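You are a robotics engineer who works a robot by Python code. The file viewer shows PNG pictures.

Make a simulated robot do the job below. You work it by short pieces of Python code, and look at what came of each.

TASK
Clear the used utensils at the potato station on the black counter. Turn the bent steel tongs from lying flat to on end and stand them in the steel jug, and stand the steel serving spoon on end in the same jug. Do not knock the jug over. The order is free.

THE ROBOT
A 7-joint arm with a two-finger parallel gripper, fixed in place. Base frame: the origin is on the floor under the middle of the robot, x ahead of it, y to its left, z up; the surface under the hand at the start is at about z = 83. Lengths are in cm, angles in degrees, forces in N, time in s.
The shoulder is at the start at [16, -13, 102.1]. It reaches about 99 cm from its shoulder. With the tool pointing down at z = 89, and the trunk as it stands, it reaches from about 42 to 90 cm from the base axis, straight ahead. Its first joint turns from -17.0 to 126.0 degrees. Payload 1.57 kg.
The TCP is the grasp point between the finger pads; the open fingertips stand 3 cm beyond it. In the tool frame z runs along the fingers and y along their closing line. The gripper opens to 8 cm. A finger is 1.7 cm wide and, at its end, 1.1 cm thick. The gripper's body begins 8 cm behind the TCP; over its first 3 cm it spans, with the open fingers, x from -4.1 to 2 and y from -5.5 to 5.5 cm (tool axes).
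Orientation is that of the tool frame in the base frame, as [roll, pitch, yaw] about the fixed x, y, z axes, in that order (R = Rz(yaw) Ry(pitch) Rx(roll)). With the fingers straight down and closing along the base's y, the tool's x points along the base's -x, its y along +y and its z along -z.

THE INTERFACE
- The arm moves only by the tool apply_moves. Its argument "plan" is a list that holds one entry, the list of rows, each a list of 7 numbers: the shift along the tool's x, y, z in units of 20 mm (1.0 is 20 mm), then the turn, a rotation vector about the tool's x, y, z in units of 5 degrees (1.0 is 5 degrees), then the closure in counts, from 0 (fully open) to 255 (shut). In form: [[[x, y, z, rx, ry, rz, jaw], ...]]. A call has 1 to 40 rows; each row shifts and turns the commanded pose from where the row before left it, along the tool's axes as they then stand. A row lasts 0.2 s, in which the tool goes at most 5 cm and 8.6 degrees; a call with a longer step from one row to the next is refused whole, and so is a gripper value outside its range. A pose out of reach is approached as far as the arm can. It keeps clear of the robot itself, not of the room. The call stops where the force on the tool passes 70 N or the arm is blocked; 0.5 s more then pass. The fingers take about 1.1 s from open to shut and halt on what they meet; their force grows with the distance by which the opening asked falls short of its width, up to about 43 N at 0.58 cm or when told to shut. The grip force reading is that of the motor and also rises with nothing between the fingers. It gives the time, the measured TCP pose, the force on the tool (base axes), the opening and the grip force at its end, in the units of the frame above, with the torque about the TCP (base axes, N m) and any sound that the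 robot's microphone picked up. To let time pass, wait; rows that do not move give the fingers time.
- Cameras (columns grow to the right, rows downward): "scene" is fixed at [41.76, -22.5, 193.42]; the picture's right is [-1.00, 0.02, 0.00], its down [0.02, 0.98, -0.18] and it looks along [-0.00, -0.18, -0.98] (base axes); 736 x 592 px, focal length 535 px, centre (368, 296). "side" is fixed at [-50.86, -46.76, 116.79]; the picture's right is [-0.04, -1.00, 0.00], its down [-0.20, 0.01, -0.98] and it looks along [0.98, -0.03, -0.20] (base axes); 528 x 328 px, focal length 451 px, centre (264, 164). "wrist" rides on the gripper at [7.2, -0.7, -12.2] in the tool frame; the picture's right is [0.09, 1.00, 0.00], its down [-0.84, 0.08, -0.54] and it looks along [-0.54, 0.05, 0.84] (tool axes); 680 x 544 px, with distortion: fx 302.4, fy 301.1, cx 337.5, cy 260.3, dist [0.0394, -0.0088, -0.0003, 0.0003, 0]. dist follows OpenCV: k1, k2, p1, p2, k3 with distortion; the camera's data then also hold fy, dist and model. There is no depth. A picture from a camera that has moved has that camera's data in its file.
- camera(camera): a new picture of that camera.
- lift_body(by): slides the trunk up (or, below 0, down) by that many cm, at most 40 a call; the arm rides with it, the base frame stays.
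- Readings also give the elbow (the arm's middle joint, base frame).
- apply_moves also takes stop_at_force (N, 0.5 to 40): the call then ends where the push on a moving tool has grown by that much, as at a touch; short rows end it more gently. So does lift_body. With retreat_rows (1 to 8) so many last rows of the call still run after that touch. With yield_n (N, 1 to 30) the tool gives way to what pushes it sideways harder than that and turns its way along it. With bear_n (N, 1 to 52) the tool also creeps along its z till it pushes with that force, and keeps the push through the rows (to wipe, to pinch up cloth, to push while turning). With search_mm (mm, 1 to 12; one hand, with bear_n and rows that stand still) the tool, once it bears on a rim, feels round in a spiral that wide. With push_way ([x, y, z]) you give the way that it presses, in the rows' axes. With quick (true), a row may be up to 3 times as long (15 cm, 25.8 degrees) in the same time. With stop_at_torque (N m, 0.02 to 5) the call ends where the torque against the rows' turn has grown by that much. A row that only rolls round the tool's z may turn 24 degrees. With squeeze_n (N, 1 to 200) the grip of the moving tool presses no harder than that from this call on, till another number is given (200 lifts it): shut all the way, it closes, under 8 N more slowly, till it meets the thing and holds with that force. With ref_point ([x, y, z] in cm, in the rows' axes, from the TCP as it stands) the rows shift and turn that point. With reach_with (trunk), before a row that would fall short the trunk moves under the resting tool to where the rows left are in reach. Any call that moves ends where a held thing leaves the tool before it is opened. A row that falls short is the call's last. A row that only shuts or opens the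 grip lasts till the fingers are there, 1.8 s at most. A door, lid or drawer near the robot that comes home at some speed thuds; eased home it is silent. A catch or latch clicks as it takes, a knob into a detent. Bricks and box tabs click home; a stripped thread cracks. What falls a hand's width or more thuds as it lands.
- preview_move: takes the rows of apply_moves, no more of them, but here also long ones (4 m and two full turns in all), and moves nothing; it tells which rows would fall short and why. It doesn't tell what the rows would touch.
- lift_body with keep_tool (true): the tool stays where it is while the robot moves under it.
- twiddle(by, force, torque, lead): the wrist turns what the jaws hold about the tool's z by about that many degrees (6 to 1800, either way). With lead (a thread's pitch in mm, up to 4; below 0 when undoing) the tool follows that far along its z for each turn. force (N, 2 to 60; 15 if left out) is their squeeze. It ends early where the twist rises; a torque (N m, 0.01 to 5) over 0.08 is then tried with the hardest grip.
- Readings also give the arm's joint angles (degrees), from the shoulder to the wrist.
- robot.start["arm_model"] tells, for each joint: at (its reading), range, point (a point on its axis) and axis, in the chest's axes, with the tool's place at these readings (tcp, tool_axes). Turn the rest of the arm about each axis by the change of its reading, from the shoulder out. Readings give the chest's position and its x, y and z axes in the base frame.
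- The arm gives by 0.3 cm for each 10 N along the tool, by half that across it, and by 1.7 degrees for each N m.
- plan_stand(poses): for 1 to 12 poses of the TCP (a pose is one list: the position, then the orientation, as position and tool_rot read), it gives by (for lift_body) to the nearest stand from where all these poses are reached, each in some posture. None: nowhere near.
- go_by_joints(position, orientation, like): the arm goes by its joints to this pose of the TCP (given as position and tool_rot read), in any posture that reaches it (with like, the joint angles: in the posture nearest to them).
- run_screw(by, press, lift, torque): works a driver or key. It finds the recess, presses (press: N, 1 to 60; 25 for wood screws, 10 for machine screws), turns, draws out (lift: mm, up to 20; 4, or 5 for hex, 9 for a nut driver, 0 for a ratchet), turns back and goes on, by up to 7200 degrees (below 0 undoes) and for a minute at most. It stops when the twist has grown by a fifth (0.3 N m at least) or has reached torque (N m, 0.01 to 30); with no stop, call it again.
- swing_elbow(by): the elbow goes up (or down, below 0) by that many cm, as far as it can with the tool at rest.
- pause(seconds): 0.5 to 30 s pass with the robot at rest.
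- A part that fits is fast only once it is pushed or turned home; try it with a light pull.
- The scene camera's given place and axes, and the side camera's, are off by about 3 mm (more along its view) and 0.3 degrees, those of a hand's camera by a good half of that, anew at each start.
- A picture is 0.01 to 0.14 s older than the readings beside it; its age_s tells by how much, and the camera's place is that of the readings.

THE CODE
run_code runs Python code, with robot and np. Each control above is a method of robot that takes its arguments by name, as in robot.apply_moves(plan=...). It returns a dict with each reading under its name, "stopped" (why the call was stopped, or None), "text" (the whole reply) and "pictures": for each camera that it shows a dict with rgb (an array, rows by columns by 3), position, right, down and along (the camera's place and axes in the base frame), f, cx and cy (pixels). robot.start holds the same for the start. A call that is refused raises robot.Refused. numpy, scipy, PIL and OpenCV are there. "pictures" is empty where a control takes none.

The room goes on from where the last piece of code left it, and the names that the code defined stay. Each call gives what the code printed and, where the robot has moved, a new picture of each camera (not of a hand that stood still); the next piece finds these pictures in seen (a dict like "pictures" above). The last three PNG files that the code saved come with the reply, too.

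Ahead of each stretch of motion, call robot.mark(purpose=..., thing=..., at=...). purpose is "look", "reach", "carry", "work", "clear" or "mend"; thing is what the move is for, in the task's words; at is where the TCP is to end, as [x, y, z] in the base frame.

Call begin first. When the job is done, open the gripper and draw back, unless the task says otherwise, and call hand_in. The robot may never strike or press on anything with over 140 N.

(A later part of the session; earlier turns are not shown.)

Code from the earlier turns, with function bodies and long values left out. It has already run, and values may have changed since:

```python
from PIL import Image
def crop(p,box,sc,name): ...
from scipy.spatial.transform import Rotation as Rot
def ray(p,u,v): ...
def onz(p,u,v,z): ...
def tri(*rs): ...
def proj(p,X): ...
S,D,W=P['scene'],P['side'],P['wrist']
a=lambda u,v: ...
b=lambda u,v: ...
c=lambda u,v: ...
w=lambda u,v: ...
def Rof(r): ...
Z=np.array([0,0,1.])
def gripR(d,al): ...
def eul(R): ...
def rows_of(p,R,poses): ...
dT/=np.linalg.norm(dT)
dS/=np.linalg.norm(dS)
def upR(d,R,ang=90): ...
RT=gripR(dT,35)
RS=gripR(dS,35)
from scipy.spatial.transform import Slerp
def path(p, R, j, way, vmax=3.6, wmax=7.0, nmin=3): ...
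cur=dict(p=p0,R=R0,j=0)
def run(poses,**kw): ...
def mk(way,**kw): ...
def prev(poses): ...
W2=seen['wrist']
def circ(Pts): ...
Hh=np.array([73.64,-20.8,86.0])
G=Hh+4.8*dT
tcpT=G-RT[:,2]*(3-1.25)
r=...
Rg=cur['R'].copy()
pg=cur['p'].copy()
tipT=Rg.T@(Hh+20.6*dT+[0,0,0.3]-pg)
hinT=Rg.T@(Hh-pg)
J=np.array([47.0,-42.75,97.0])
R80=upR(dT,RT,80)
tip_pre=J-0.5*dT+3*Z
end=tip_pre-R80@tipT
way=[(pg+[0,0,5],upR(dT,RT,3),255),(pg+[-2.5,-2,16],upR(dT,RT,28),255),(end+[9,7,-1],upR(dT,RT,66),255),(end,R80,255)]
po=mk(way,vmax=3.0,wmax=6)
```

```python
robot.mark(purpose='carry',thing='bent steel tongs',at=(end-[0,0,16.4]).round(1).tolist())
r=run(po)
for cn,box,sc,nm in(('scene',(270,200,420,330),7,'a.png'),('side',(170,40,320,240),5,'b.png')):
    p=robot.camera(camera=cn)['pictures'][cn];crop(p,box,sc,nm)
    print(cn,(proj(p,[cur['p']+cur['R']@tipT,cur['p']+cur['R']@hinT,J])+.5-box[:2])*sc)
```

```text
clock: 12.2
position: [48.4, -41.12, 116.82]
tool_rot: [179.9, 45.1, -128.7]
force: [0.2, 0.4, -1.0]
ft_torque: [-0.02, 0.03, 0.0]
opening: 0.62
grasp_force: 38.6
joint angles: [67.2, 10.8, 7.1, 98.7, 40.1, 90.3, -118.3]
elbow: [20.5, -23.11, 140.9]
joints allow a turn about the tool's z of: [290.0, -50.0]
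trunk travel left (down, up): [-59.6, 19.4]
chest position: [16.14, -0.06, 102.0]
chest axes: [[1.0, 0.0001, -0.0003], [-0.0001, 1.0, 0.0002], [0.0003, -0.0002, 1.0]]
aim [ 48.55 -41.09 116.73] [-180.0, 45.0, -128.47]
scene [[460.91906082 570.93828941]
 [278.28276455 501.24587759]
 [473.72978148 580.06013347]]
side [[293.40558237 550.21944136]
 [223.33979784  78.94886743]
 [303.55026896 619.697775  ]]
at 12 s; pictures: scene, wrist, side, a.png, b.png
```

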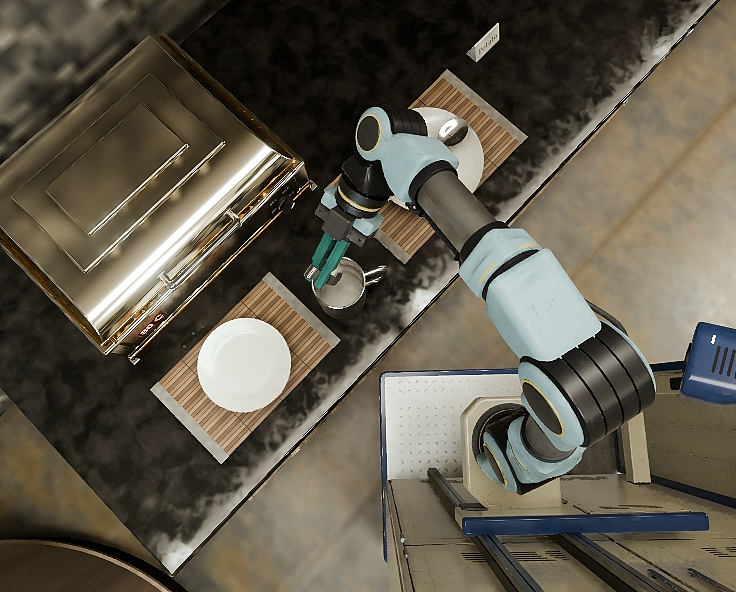

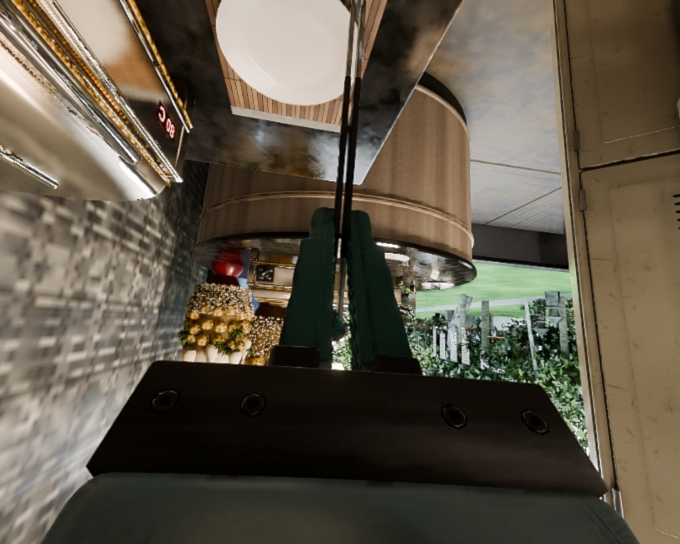

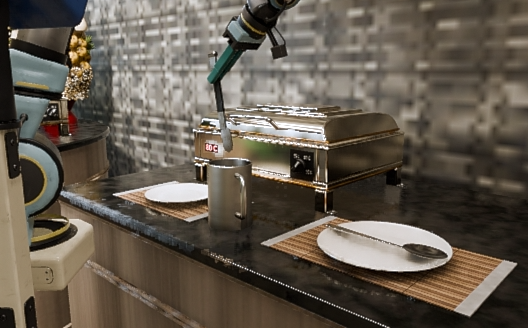

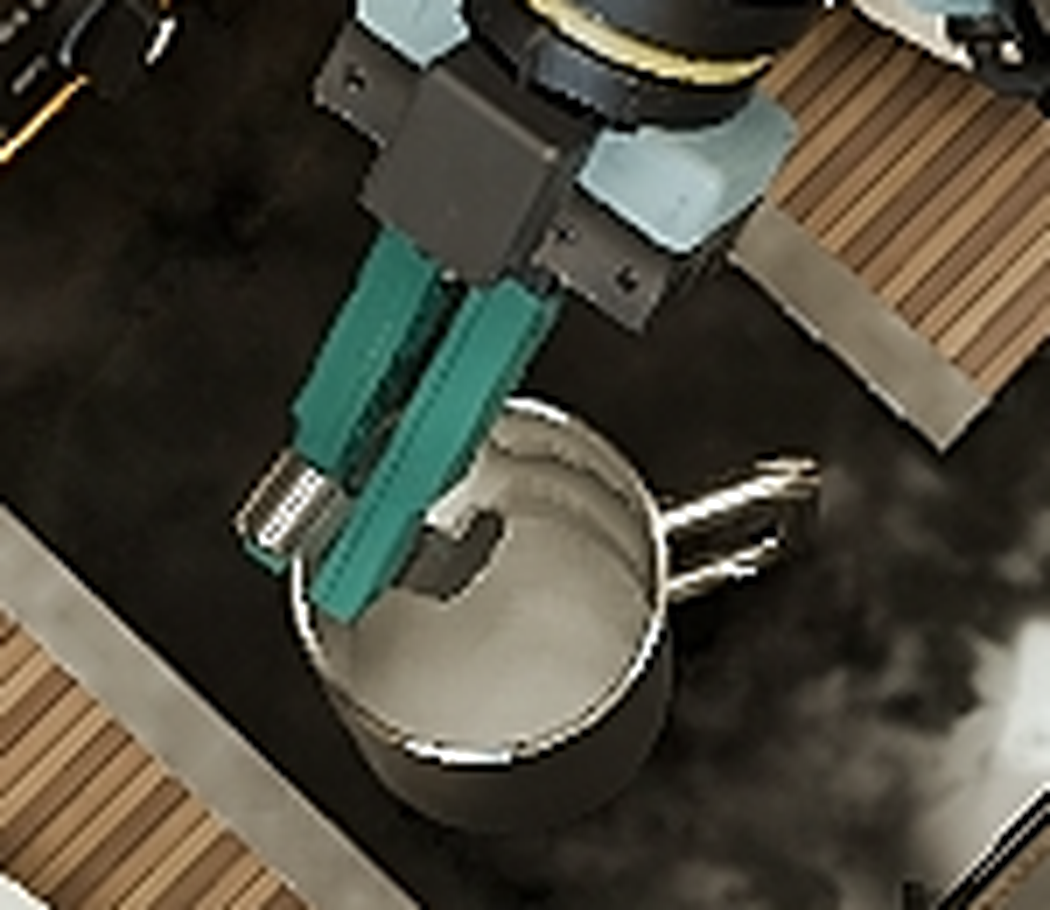

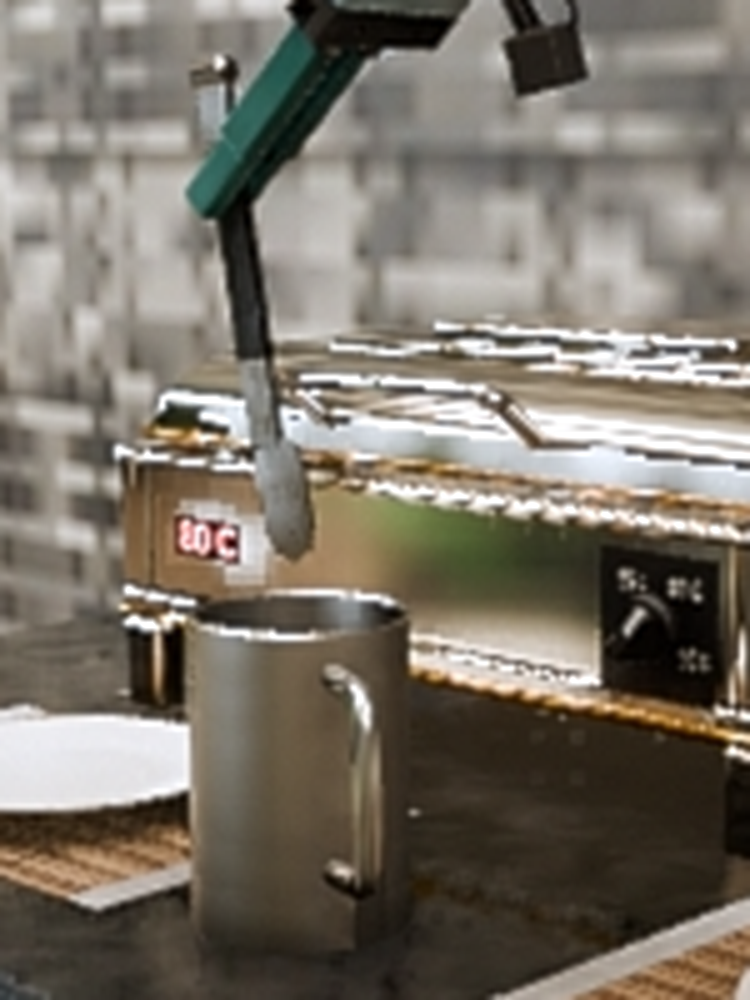

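```python
a2=lambda u,v:(270+u/7-.5,200+v/7-.5)
b2=lambda u,v:(170+u/5-.5,40+v/5-.5)
print('tip',tri(ray(S,*a2(474,577)),ray(D,*b2(294,560))),cur['p']+cur['R']@tipT)
print('hinge',tri(ray(S,*a2(283,503)),ray(D,*b2(214,72))),cur['p']+cur['R']@hinT)
print('jug',tri(ray(S,*a2(480,578)),ray(D,*b2(299,615))))
print('fingertip',tri(ray(S,*a2(340,612)),ray(D,*b2(195,208))),cur['p']+cur['R']@[0,1.4,3])
```

```text
tip (array([ 46.85, -42.32,  99.7 ]), [0.06, 0.06]) [ 47.15530814 -42.34473512 100.09161781]
hinge (array([ 49.48, -39.29, 120.67]), [0.14, 0.14]) [ 49.61956428 -39.53812717 120.35242711]
jug (array([ 46.81, -42.65,  97.27]), [0.09, 0.09])
fingertip (array([ 48.89, -38.3 , 114.89]), [0.06, 0.06]) [ 48.63088142 -38.5843113  114.70411328]
at 12 s; pictures: none, as the robot has not moved
```

```python
p1=cur['p']-0.45*dT+[0.1,-0.1,0]
robot.mark(purpose='carry',thing='bent steel tongs',at=(p1-[0,0,16.1]).round(1).tolist())
r=run(mk([(p1-[0,0,14.3],R80,255)],vmax=2.2))
r=run(mk([(p1-[0,0,16.7],R80,255)],vmax=0.25),stop_at_force=2)
for cn,box,sc,nm in(('scene',(270,200,420,330),7,'a.png'),('side',(170,90,320,240),6,'b.png')):
    p=robot.camera(camera=cn)['pictures'][cn];crop(p,box,sc,nm)
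```

```text
clock: 14.5
position: [48.75, -40.88, 102.32]
tool_rot: [-180.0, 45.1, -128.7]
force: [0.2, -0.6, -0.7]
ft_torque: [-0.02, -0.01, 0.01]
opening: 0.62
grasp_force: 38.4
joint angles: [66.7, 19.2, 7.6, 112.1, 41.3, 73.0, -131.7]
elbow: [23.16, -28.28, 138.68]
joints allow a turn about the tool's z of: [310.0, -40.0]
trunk travel left (down, up): [-59.6, 19.4]
chest position: [15.97, -0.02, 101.94]
chest axes: [[1.0, 0.0, -0.0004], [0.0, 1.0, 0.0003], [0.0004, -0.0003, 1.0]]
aim [ 48.78 -40.87 102.52] [180.0, 45.0, -128.47]
clock: 16.5
position: [48.78, -40.96, 101.13]
tool_rot: [180.0, 45.1, -128.2]
force: [0.2, -0.3, -1.3]
ft_torque: [0.01, -0.02, 0.01]
opening: 0.62
grasp_force: 38.7
joint angles: [66.8, 20.3, 7.7, 112.6, 41.2, 71.9, -133.0]
elbow: [23.15, -28.86, 138.4]
joints allow a turn about the tool's z of: [320.0, -40.0]
trunk travel left (down, up): [-59.5, 19.5]
chest position: [15.97, -0.02, 101.94]
chest axes: [[1.0, 0.0, -0.0004], [0.0, 1.0, 0.0003], [0.0004, -0.0003, 1.0]]
stopped in row 8: the force on the tool changed by as much as was asked; the commanded pose now lies on the row's line, as far along as the tool got
aim [ 48.78 -40.87 100.12] [180.0, 45.0, -128.47]
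at 17 s; pictures: scene, wrist, side, a.png, b.png
```

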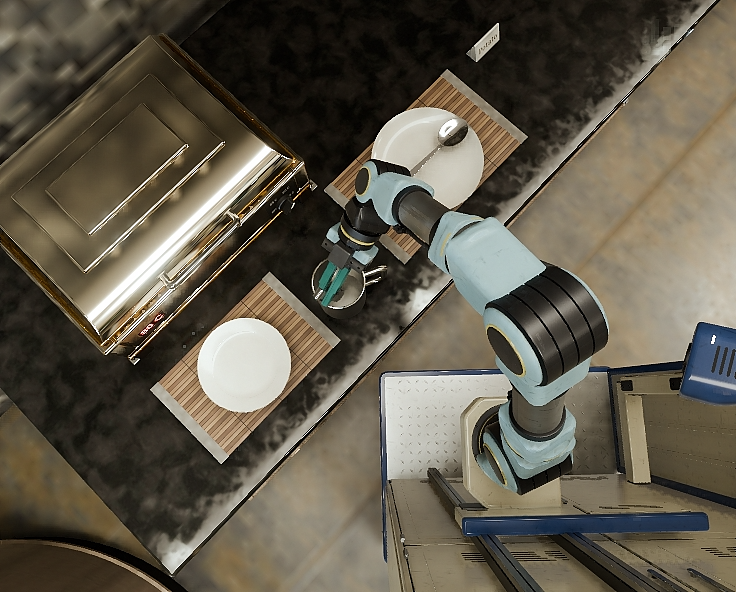

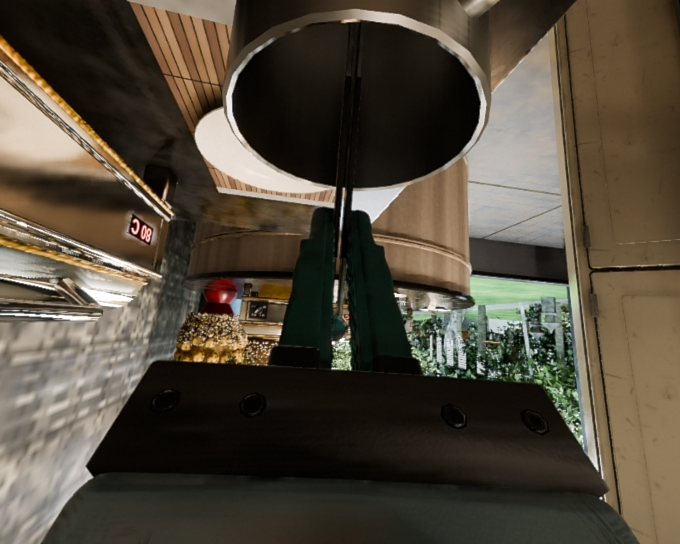

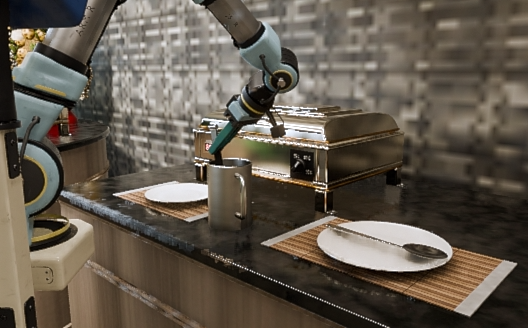

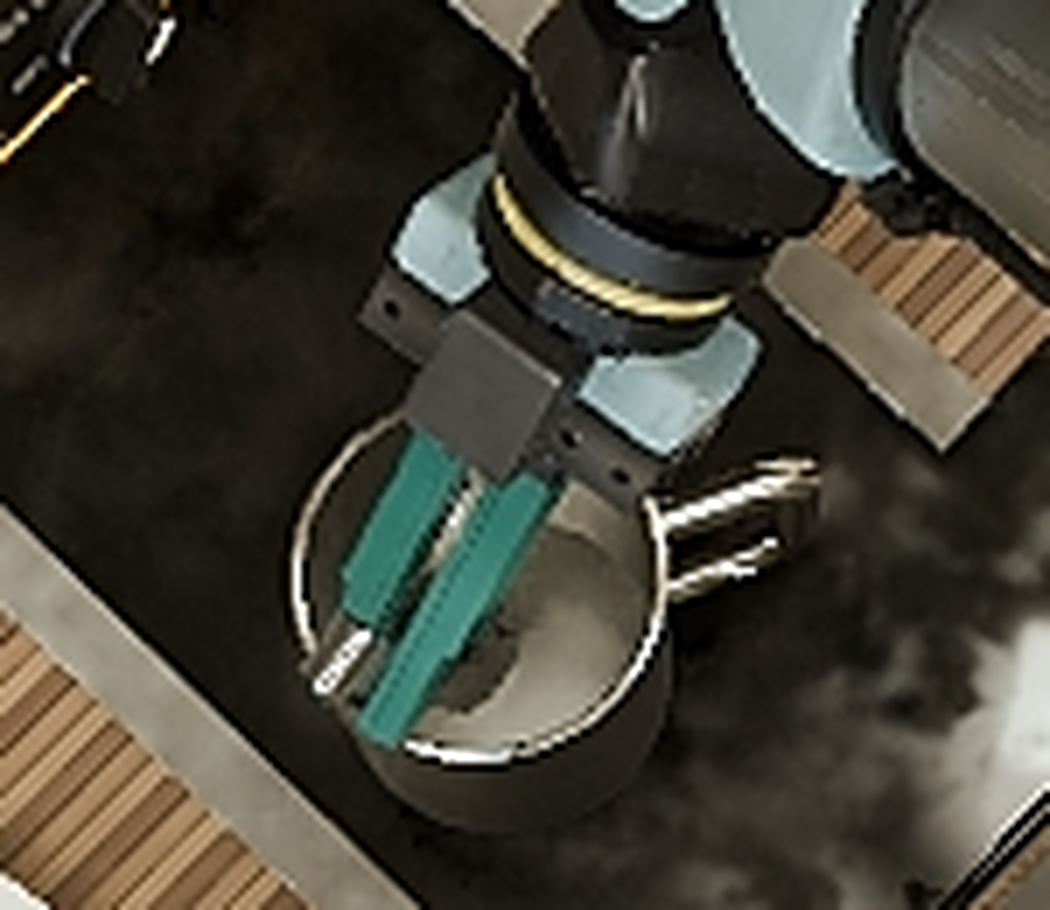

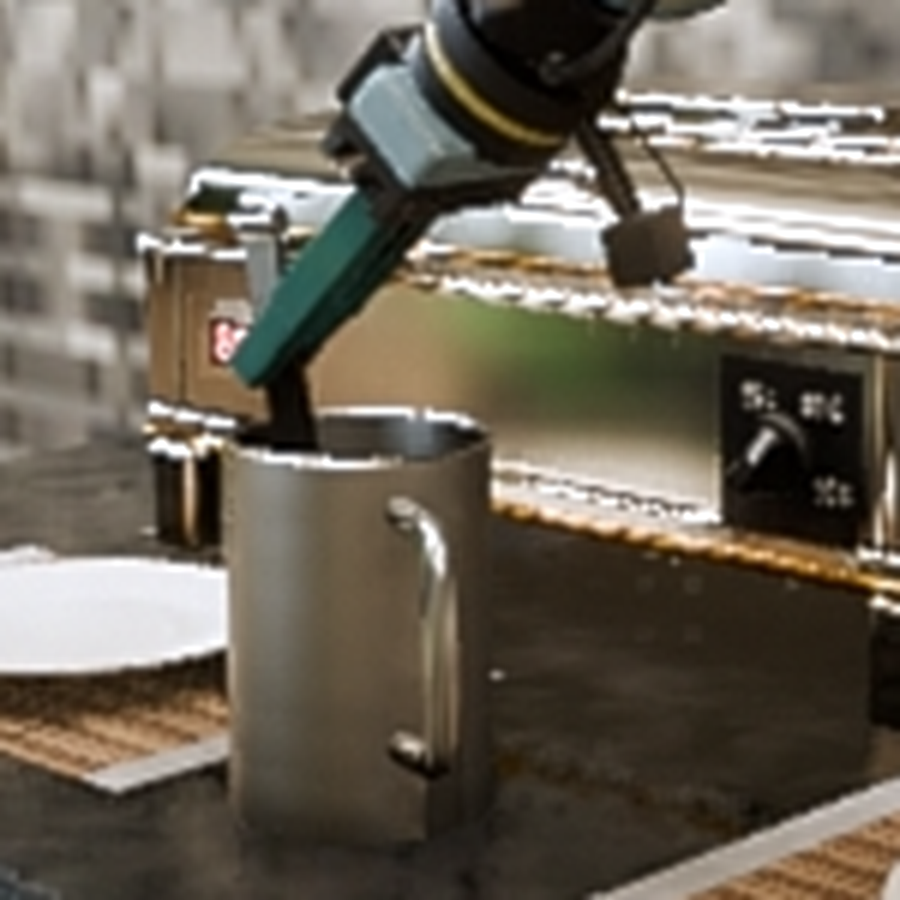

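```python
W3=seen['wrist']
rimuv=[(223,95),(491,105),(355,10),(350,190),(245,45),(465,45),(255,158),(455,161)]
for z in(96.4,96.7,97,97.3):
    print(z,circ(np.array([onz(W3,*uv,z) for uv in rimuv])))
print(cur['p']+cur['R']@tipT)
im=Image.fromarray((255*(W3['rgb']/255.)**0.5).astype('uint8')).crop((200,0,520,260)).resize((1280,1040),Image.LANCZOS);im.save('a.png')
```

```text
96.4 (array([ 47.64, -41.94]), np.float64(5.46), 0.049)
96.7 (array([ 47.39, -42.3 ]), np.float64(5.27), 0.048)
97 (array([ 47.15, -42.66]), np.float64(5.07), 0.046)
97.3 (array([ 46.91, -43.02]), np.float64(4.88), 0.044)
[ 47.56070465 -42.20677875  84.40137584]
at 17 s; pictures: a.png
```

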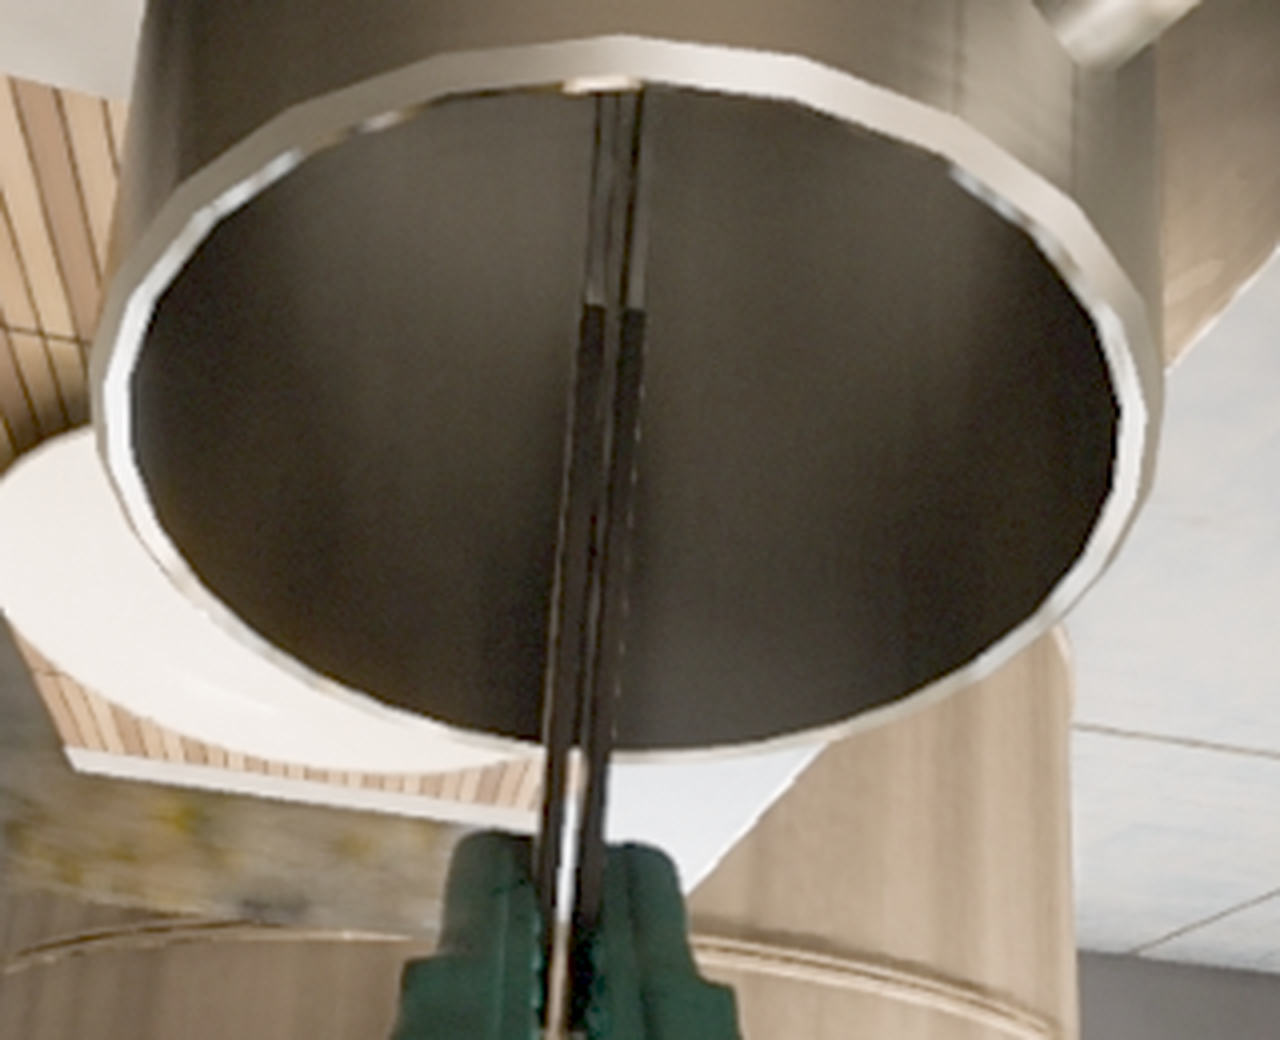

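```python
back=cur['p']-6*cur['R'][:,2]
robot.mark(purpose='clear',thing='bent steel tongs',at=back.round(1).tolist())
r=run([(cur['p'],cur['R'],j) for j in(214,200,180,125)])
for cn,box,sc,nm in(('scene',(270,200,420,330),7,'a.png'),('side',(170,90,320,240),6,'b.png')):
    p=robot.camera(camera=cn)['pictures'][cn];crop(p,box,sc,nm)
```

```text
clock: 17.9
position: [48.8, -40.88, 101.25]
tool_rot: [179.9, 45.1, -128.3]
force: [-0.6, 0.3, -0.6]
mean force: [-0.15, 0.03, 0.13]
ft_torque: [-0.02, -0.01, 0.0]
opening: 4.1
grasp_force: 0.6
joint angles: [66.8, 20.4, 7.7, 112.4, 41.1, 72.1, -132.9]
elbow: [23.19, -29.36, 138.35]
joints allow a turn about the tool's z of: [320.0, -40.0]
trunk travel left (down, up): [-59.5, 19.5]
chest position: [15.96, -0.02, 101.94]
chest axes: [[1.0, 0.0, -0.0003], [0.0, 1.0, 0.0003], [0.0003, -0.0003, 1.0]]
aim [ 48.78 -40.96 101.13] [180.0, 45.1, -128.2]
at 18 s; pictures: scene, wrist, side, a.png, b.png
```

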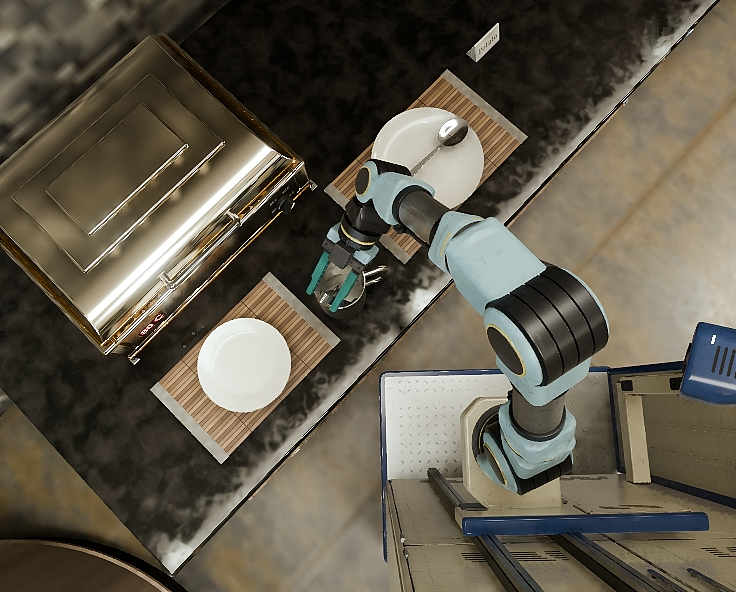

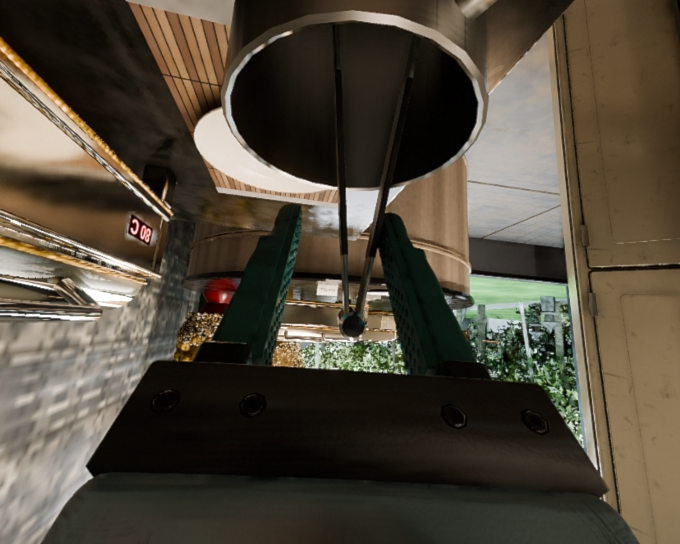

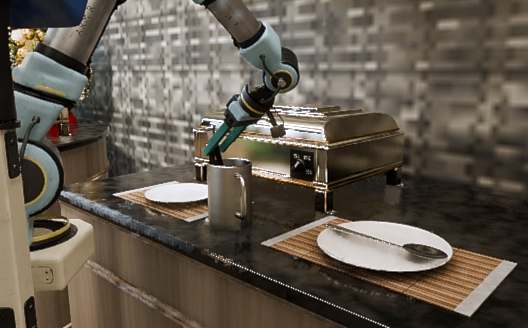

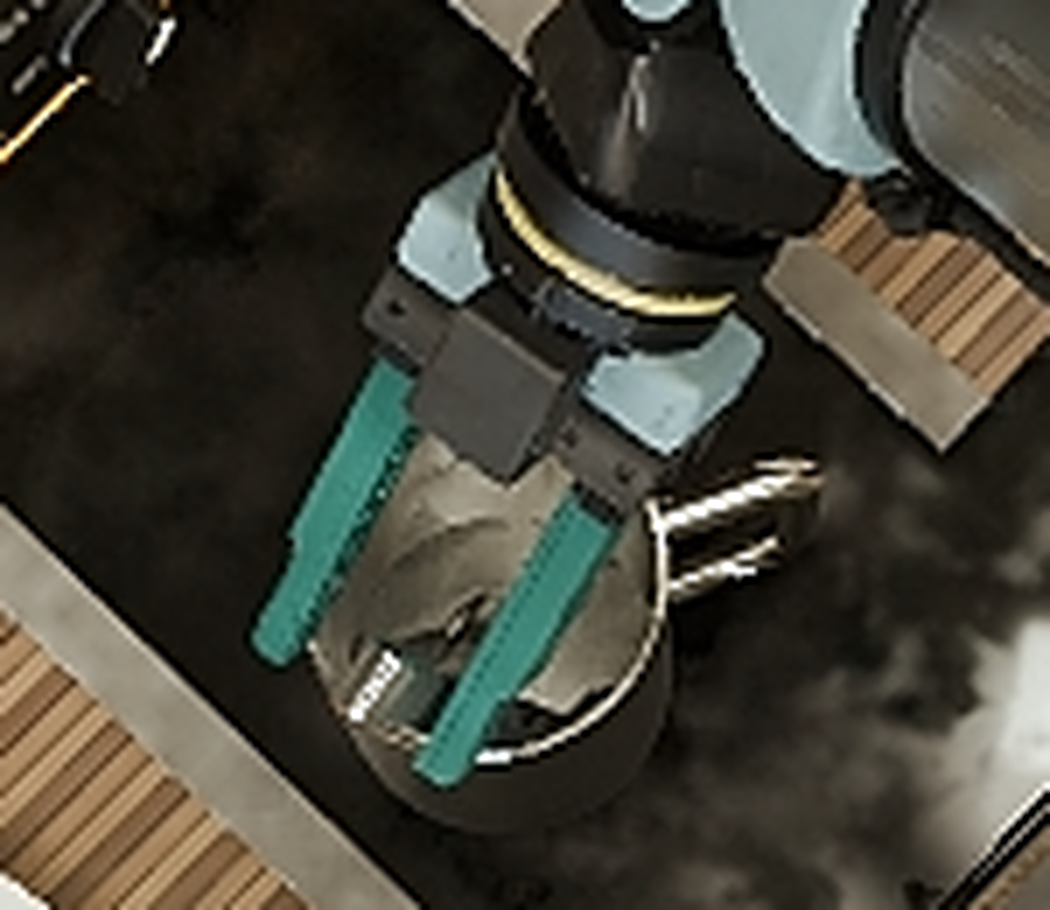

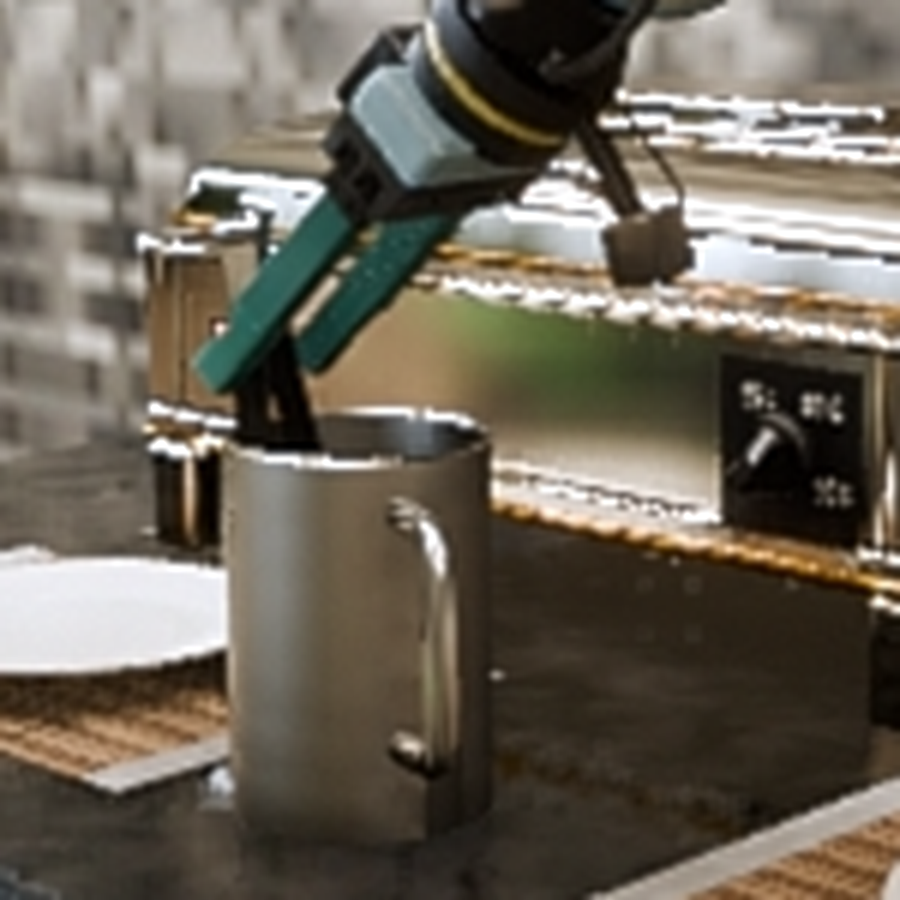

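```python
E=np.array([37.3,-63.15,85.6])
GS=E+7.3*dS
tcpS=GS-RS[:,2]*(3-1.0)
preS=tcpS+6*Z-1.0*dS
back=cur['p']-6*cur['R'][:,2]
Rm=Slerp([0,1],Rot.from_matrix([cur['R'],RS]))(0.5).as_matrix()
po=mk([(back,cur['R'],120),(np.array([38.5,-56,103.]),Rm,120),(preS,RS,125)],vmax=3.0,wmax=6.5)
for q,Q,_ in po:
    t=q+Q@[0,0,3];wc=q+Q@[0,0,-22.5];print(q.round(1),t.round(1),round(np.linalg.norm((t-J)[:2]),1),wc.round(1))
txt=robot.preview_move(plan=[rows_of(cur['p'],cur['R'],po)])['text'];print(txt)
if 'every row is in reach' in txt:
    robot.mark(purpose='reach',thing='steel serving spoon',at=tcpS.round(1).tolist())
    r=run(po)
```

```text
[ 48.3 -41.4 102.2] [ 49.6 -39.8 100.1] 4.0 [ 38.5 -54.  118.1]
[ 47.4 -42.6 104.2] [ 48.7 -40.9 102.1] 2.5 [ 37.6 -55.1 120.1]
[ 46.2 -44.2 105.5] [ 47.5 -42.5 103.4] 0.5 [ 36.3 -56.7 121.4]
[ 45.  -45.9 105.4] [ 46.1 -44.4 103.1] 1.9 [ 36.2 -57.1 122.9]
[ 43.7 -47.7 105.2] [ 44.7 -46.4 102.7] 4.3 [ 36.1 -57.3 124.1]
[ 42.4 -49.5 104.9] [ 43.3 -48.5 102.2] 6.8 [ 36.2 -57.6 124.9]
[ 41.2 -51.4 104.4] [ 41.9 -50.5 101.6] 9.3 [ 36.4 -57.7 125.5]
[ 40.1 -53.2 103.9] [ 40.5 -52.6 101. ] 11.8 [ 36.7 -57.8 125.7]
[ 39.  -55.  103.3] [ 39.3 -54.6 100.4] 14.2 [ 37.2 -57.9 125.6]
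[ 38.1 -56.8 102.7] [ 38.1 -56.6  99.7] 16.5 [ 37.9 -57.8 125.2]
[ 37.2 -58.4 101.8] [ 37.  -58.5  98.8] 18.7 [ 38.6 -57.7 124.2]
[ 36.4 -60.1 100.5] [ 36.  -60.5  97.6] 20.8 [ 39.4 -57.6 122.7]
[ 35.6 -61.8  99. ] [ 35.  -62.3  96.2] 23.0 [ 40.2 -57.6 120.7]
[ 34.9 -63.4  97.3] [ 34.1 -64.2  94.6] 25.0 [ 41.  -57.6 118.2]
[ 34.3 -65.   95.5] [ 33.2 -66.   92.8] 27.0 [ 41.9 -57.6 115.3]
[ 33.8 -66.2  94. ] [ 32.7 -67.3  91.5] 28.4 [ 42.5 -57.7 112.9]
[ 33.6 -66.8  93.2] [ 32.4 -68.   90.8] 29.1 [ 42.8 -57.7 111.7]
every row is in reach
clock: 21.9
position: [33.51, -66.69, 93.23]
tool_rot: [-179.7, -34.9, -135.8]
force: [1.1, 0.0, 0.1]
ft_torque: [0.03, 0.03, 0.02]
opening: 4.1
grasp_force: 0.1
joint angles: [43.8, 32.6, -20.4, 104.5, -36.3, 40.6, -77.4]
elbow: [33.15, -31.0, 134.03]
joints allow a turn about the tool's z of: [330.0, -110.0]
trunk travel left (down, up): [-59.5, 19.5]
chest position: [15.97, -0.03, 101.94]
chest axes: [[1.0, 0.0, -0.0004], [0.0, 1.0, 0.0004], [0.0004, -0.0004, 1.0]]
aim [ 33.62 -66.75  93.24] [-180.0, -35.0, -135.63]
at 22 s; pictures: scene, wrist, side
```

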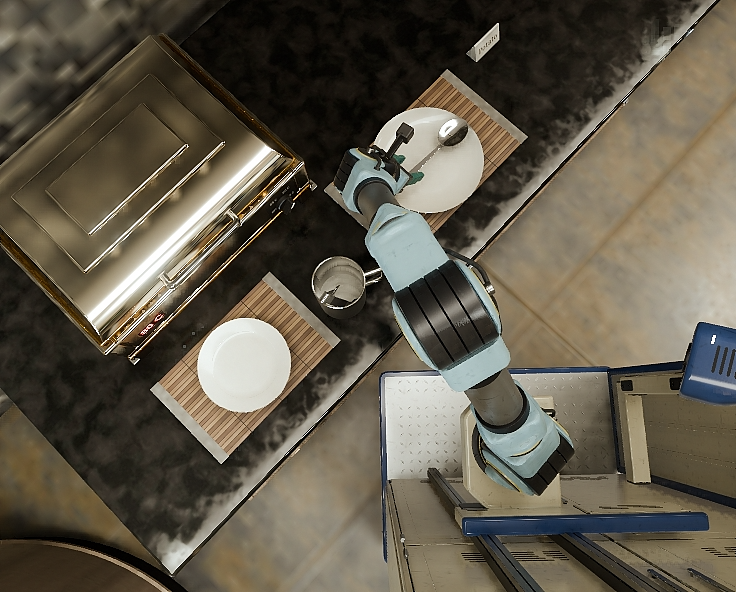

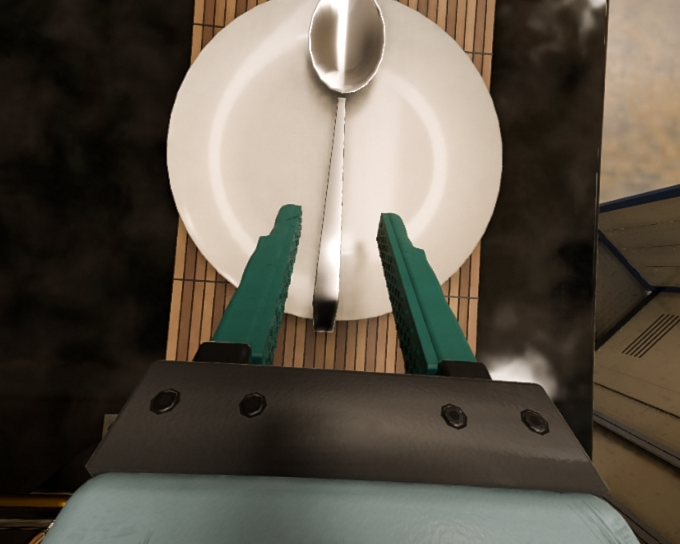

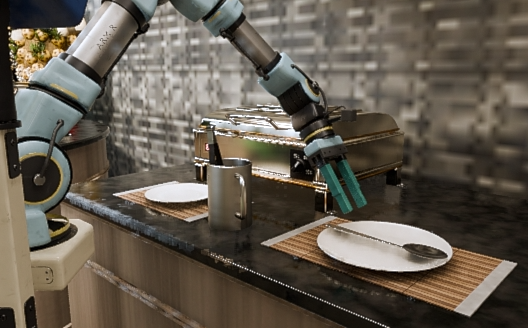

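```python
W4=seen['wrist']
c3=lambda u,v:(310+u/9-.5,210+v/9-.5)
print('end',tri(ray(W4,324,331),ray(D,*c3(165,133))))
print('neck',tri(ray(W4,342,96),ray(D,*c3(832,332))))
for uv in[(324,331),(313,303),(338,303),(325,205),(342,206),(333,140),(344,141),(342,96),(309,38),(385,42)]:
    X=onz(W4,*uv,85.7);print(uv,X.round(2),'s',round((X-E)@dS,2),'lat',round((X-E)@RS[:,1],2))
# handle heights from side camera on the vertical plane through the handle
n=RS[:,1];E2=onz(W4,333.5,205,85.7)
for uv in[(165,133),(240,152),(330,180),(450,217),(560,250),(680,287),(832,332),(1240,415)]:
    o,d=ray(D,*c3(*uv));X=o+d*((E2-o)@n)/(d@n);print('side',X.round(2),round((X-E)@dS,2))
for z in(84.8,85.2,85.6):
    print(z,circ(np.array([onz(W4,*uv,z) for uv in[(167,155),(502,160),(350,320),(200,50),(470,55),(200,252),(470,258)]])))
print('mat', [ (z,np.linalg.norm(onz(W4,172,279,z)-onz(W4,478,298,z)).round(2)) for z in(82.8,83.2,83.6)], np.linalg.norm(onz(S,*b(98,475),83.3)-onz(S,*b(580,905),83.3)))
crop(seen['scene'],(300,240,400,330),10,'a.png')
crop(seen['side'],(300,150,460,280),8,'b.png')
print((proj(D,[cur['p']+cur['R']@[x,y,3] for x in(-.7,.7) for y in(-2.6,2.6)])+.5-[300,150])*8)
crop(W4,(230,0,450,350),3,'c.png')
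```

```text
end (array([ 37.58, -63.14,  85.9 ]), [0.01, 0.01])
neck (array([ 25.55, -74.78,  85.79]), [0.2, 0.2])
(324, 331) [ 37.6  -63.12  85.7 ] s -0.24 lat -0.19
(313, 303) [ 36.88 -65.13  85.7 ] s 1.68 lat -1.12
(338, 303) [ 35.55 -63.95  85.7 ] s 1.81 lat 0.65
(325, 205) [ 31.6  -69.87  85.7 ] s 8.77 lat -0.82
(342, 206) [ 30.72 -69.01  85.7 ] s 8.8 lat 0.41
(333, 140) [ 28.05 -73.05  85.7 ] s 13.53 lat -0.6
(344, 141) [ 27.49 -72.48  85.7 ] s 13.54 lat 0.19
(342, 96) [ 25.44 -75.03  85.7 ] s 16.79 lat -0.2
(309, 38) [ 24.52 -79.69  85.7 ] s 20.7 lat -2.88
(385, 42) [ 20.44 -75.98  85.7 ] s 21.02 lat 2.62
side [ 37.61 -63.13  85.89] -0.24
side [ 36.13 -64.58  85.94] 1.84
side [ 34.41 -66.27  85.87] 4.25
side [ 32.2  -68.43  85.79] 7.33
side [ 30.27 -70.32  85.74] 10.04
side [ 28.25 -72.3   85.66] 12.87
side [ 25.81 -74.68  85.61] 16.28
side [ 19.92 -80.44  86.23] 24.51
84.8 (array([ 28.08, -72.25]), np.float64(12.58), 0.065)
85.2 (array([ 28.2 , -72.15]), np.float64(12.35), 0.063)
85.6 (array([ 28.32, -72.04]), np.float64(12.13), 0.062)
mat [(82.8, np.float64(24.57)), (83.2, np.float64(24.17)), (83.6, np.float64(23.77))] 23.76332539824467
[[502.3751172  464.37554618]
 [385.73080858 511.77747154]
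 [544.37817119 442.62158253]
 [428.26706016 489.60381375]]
at 22 s; pictures: a.png, b.png, c.png
```

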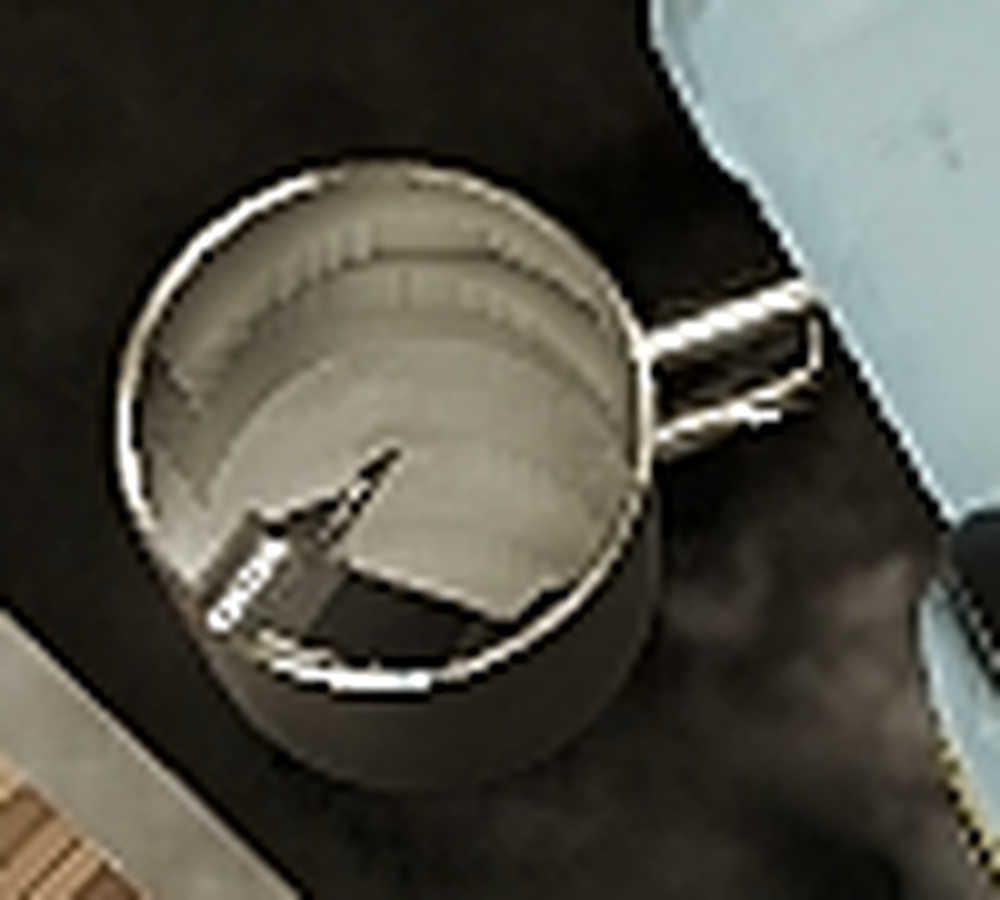

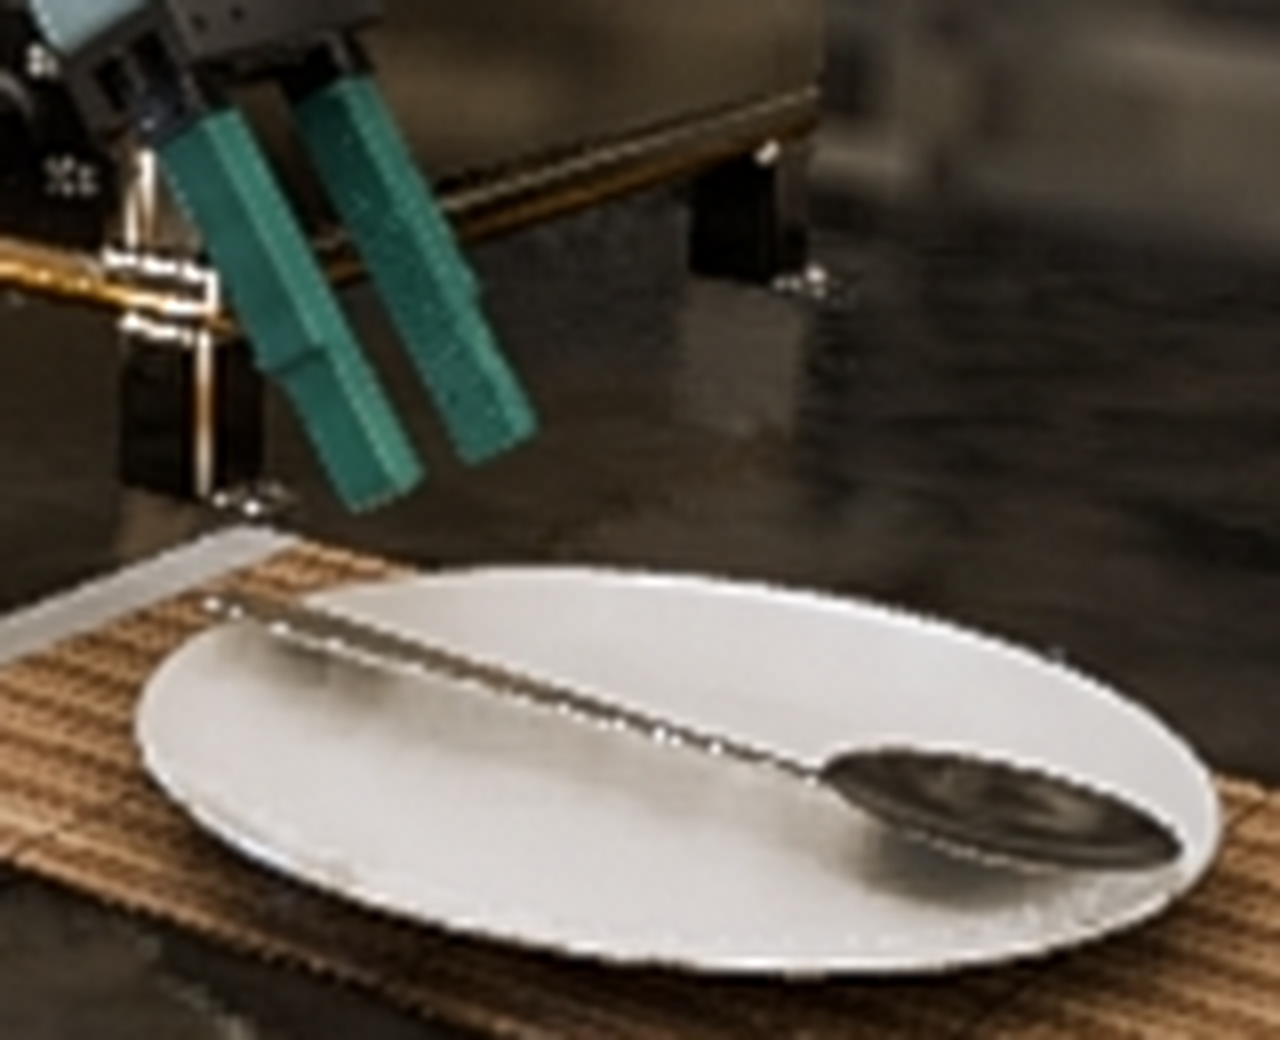

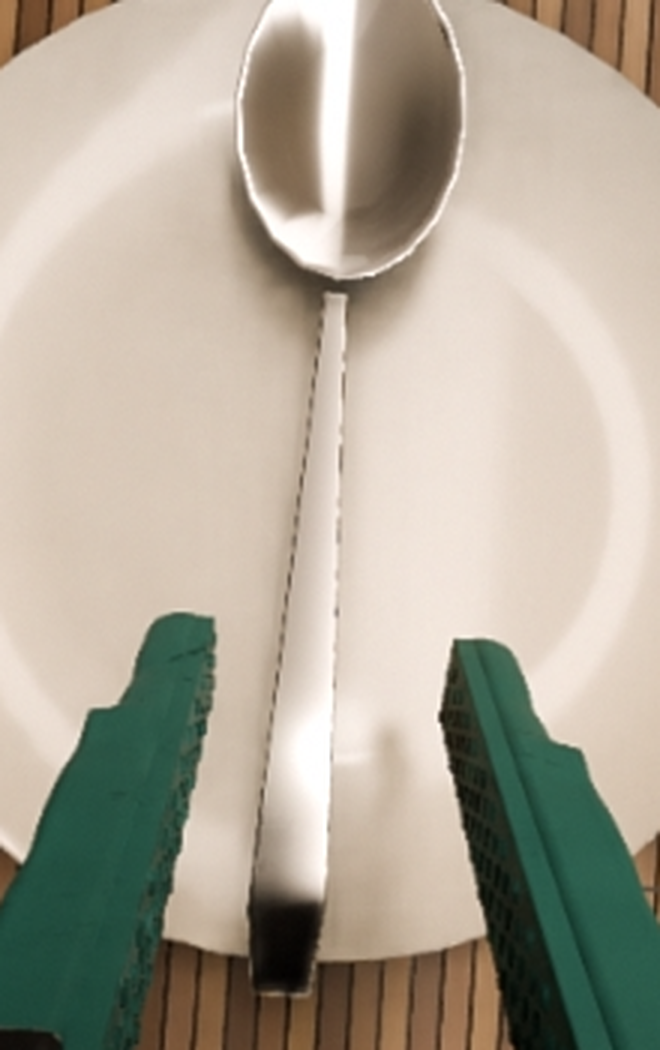

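```python
E=np.array([37.3,-63.15,85.58])-0.25*RS[:,1]
GS=E+7.8*dS
tcpS=GS-RS[:,2]*(3-1.05)
robot.mark(purpose='reach',thing='steel serving spoon',at=tcpS.round(1).tolist())
r=run(mk([(tcpS,RS,150)],vmax=0.6),stop_at_force=4)
if not r['stopped']:
    r=run([(cur['p'],cur['R'],255)],squeeze_n=40)
p=robot.camera(camera='side')['pictures']['side'];crop(p,(300,150,460,280),8,'b.png')
```

```text
clock: 24.9
position: [32.63, -68.03, 87.07]
tool_rot: [179.9, -35.2, -135.5]
force: [0.9, 2.1, 1.9]
ft_torque: [0.05, -0.03, 0.04]
opening: 3.22
grasp_force: 0.1
joint angles: [44.5, 39.7, -21.6, 104.5, -38.0, 34.2, -73.6]
elbow: [35.37, -33.89, 130.62]
joints allow a turn about the tool's z of: [330.0, -110.0]
trunk travel left (down, up): [-59.5, 19.5]
chest position: [15.97, -0.02, 101.95]
chest axes: [[1.0, 0.0, -0.0004], [0.0, 1.0, 0.0003], [0.0004, -0.0003, 1.0]]
aim [ 32.7  -68.    87.18] [-180.0, -35.0, -135.63]
clock: 25.5
position: [32.61, -68.07, 87.07]
tool_rot: [-180.0, -35.2, -135.5]
force: [0.4, -0.1, 3.0]
mean force: [0.6, 0.46, 2.21]
ft_torque: [-0.02, -0.02, 0.04]
opening: 1.52
grasp_force: 42.9
joint angles: [44.6, 39.7, -21.6, 104.5, -38.0, 34.1, -73.6]
elbow: [35.37, -33.89, 130.62]
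joints allow a turn about the tool's z of: [330.0, -110.0]
trunk travel left (down, up): [-59.5, 19.5]
chest position: [15.97, -0.02, 101.94]
chest axes: [[1.0, 0.0, -0.0004], [0.0, 1.0, 0.0003], [0.0004, -0.0003, 1.0]]
aim [ 32.63 -68.03  87.07] [179.9, -35.2, -135.5]
at 26 s; pictures: scene, wrist, side, b.png
```

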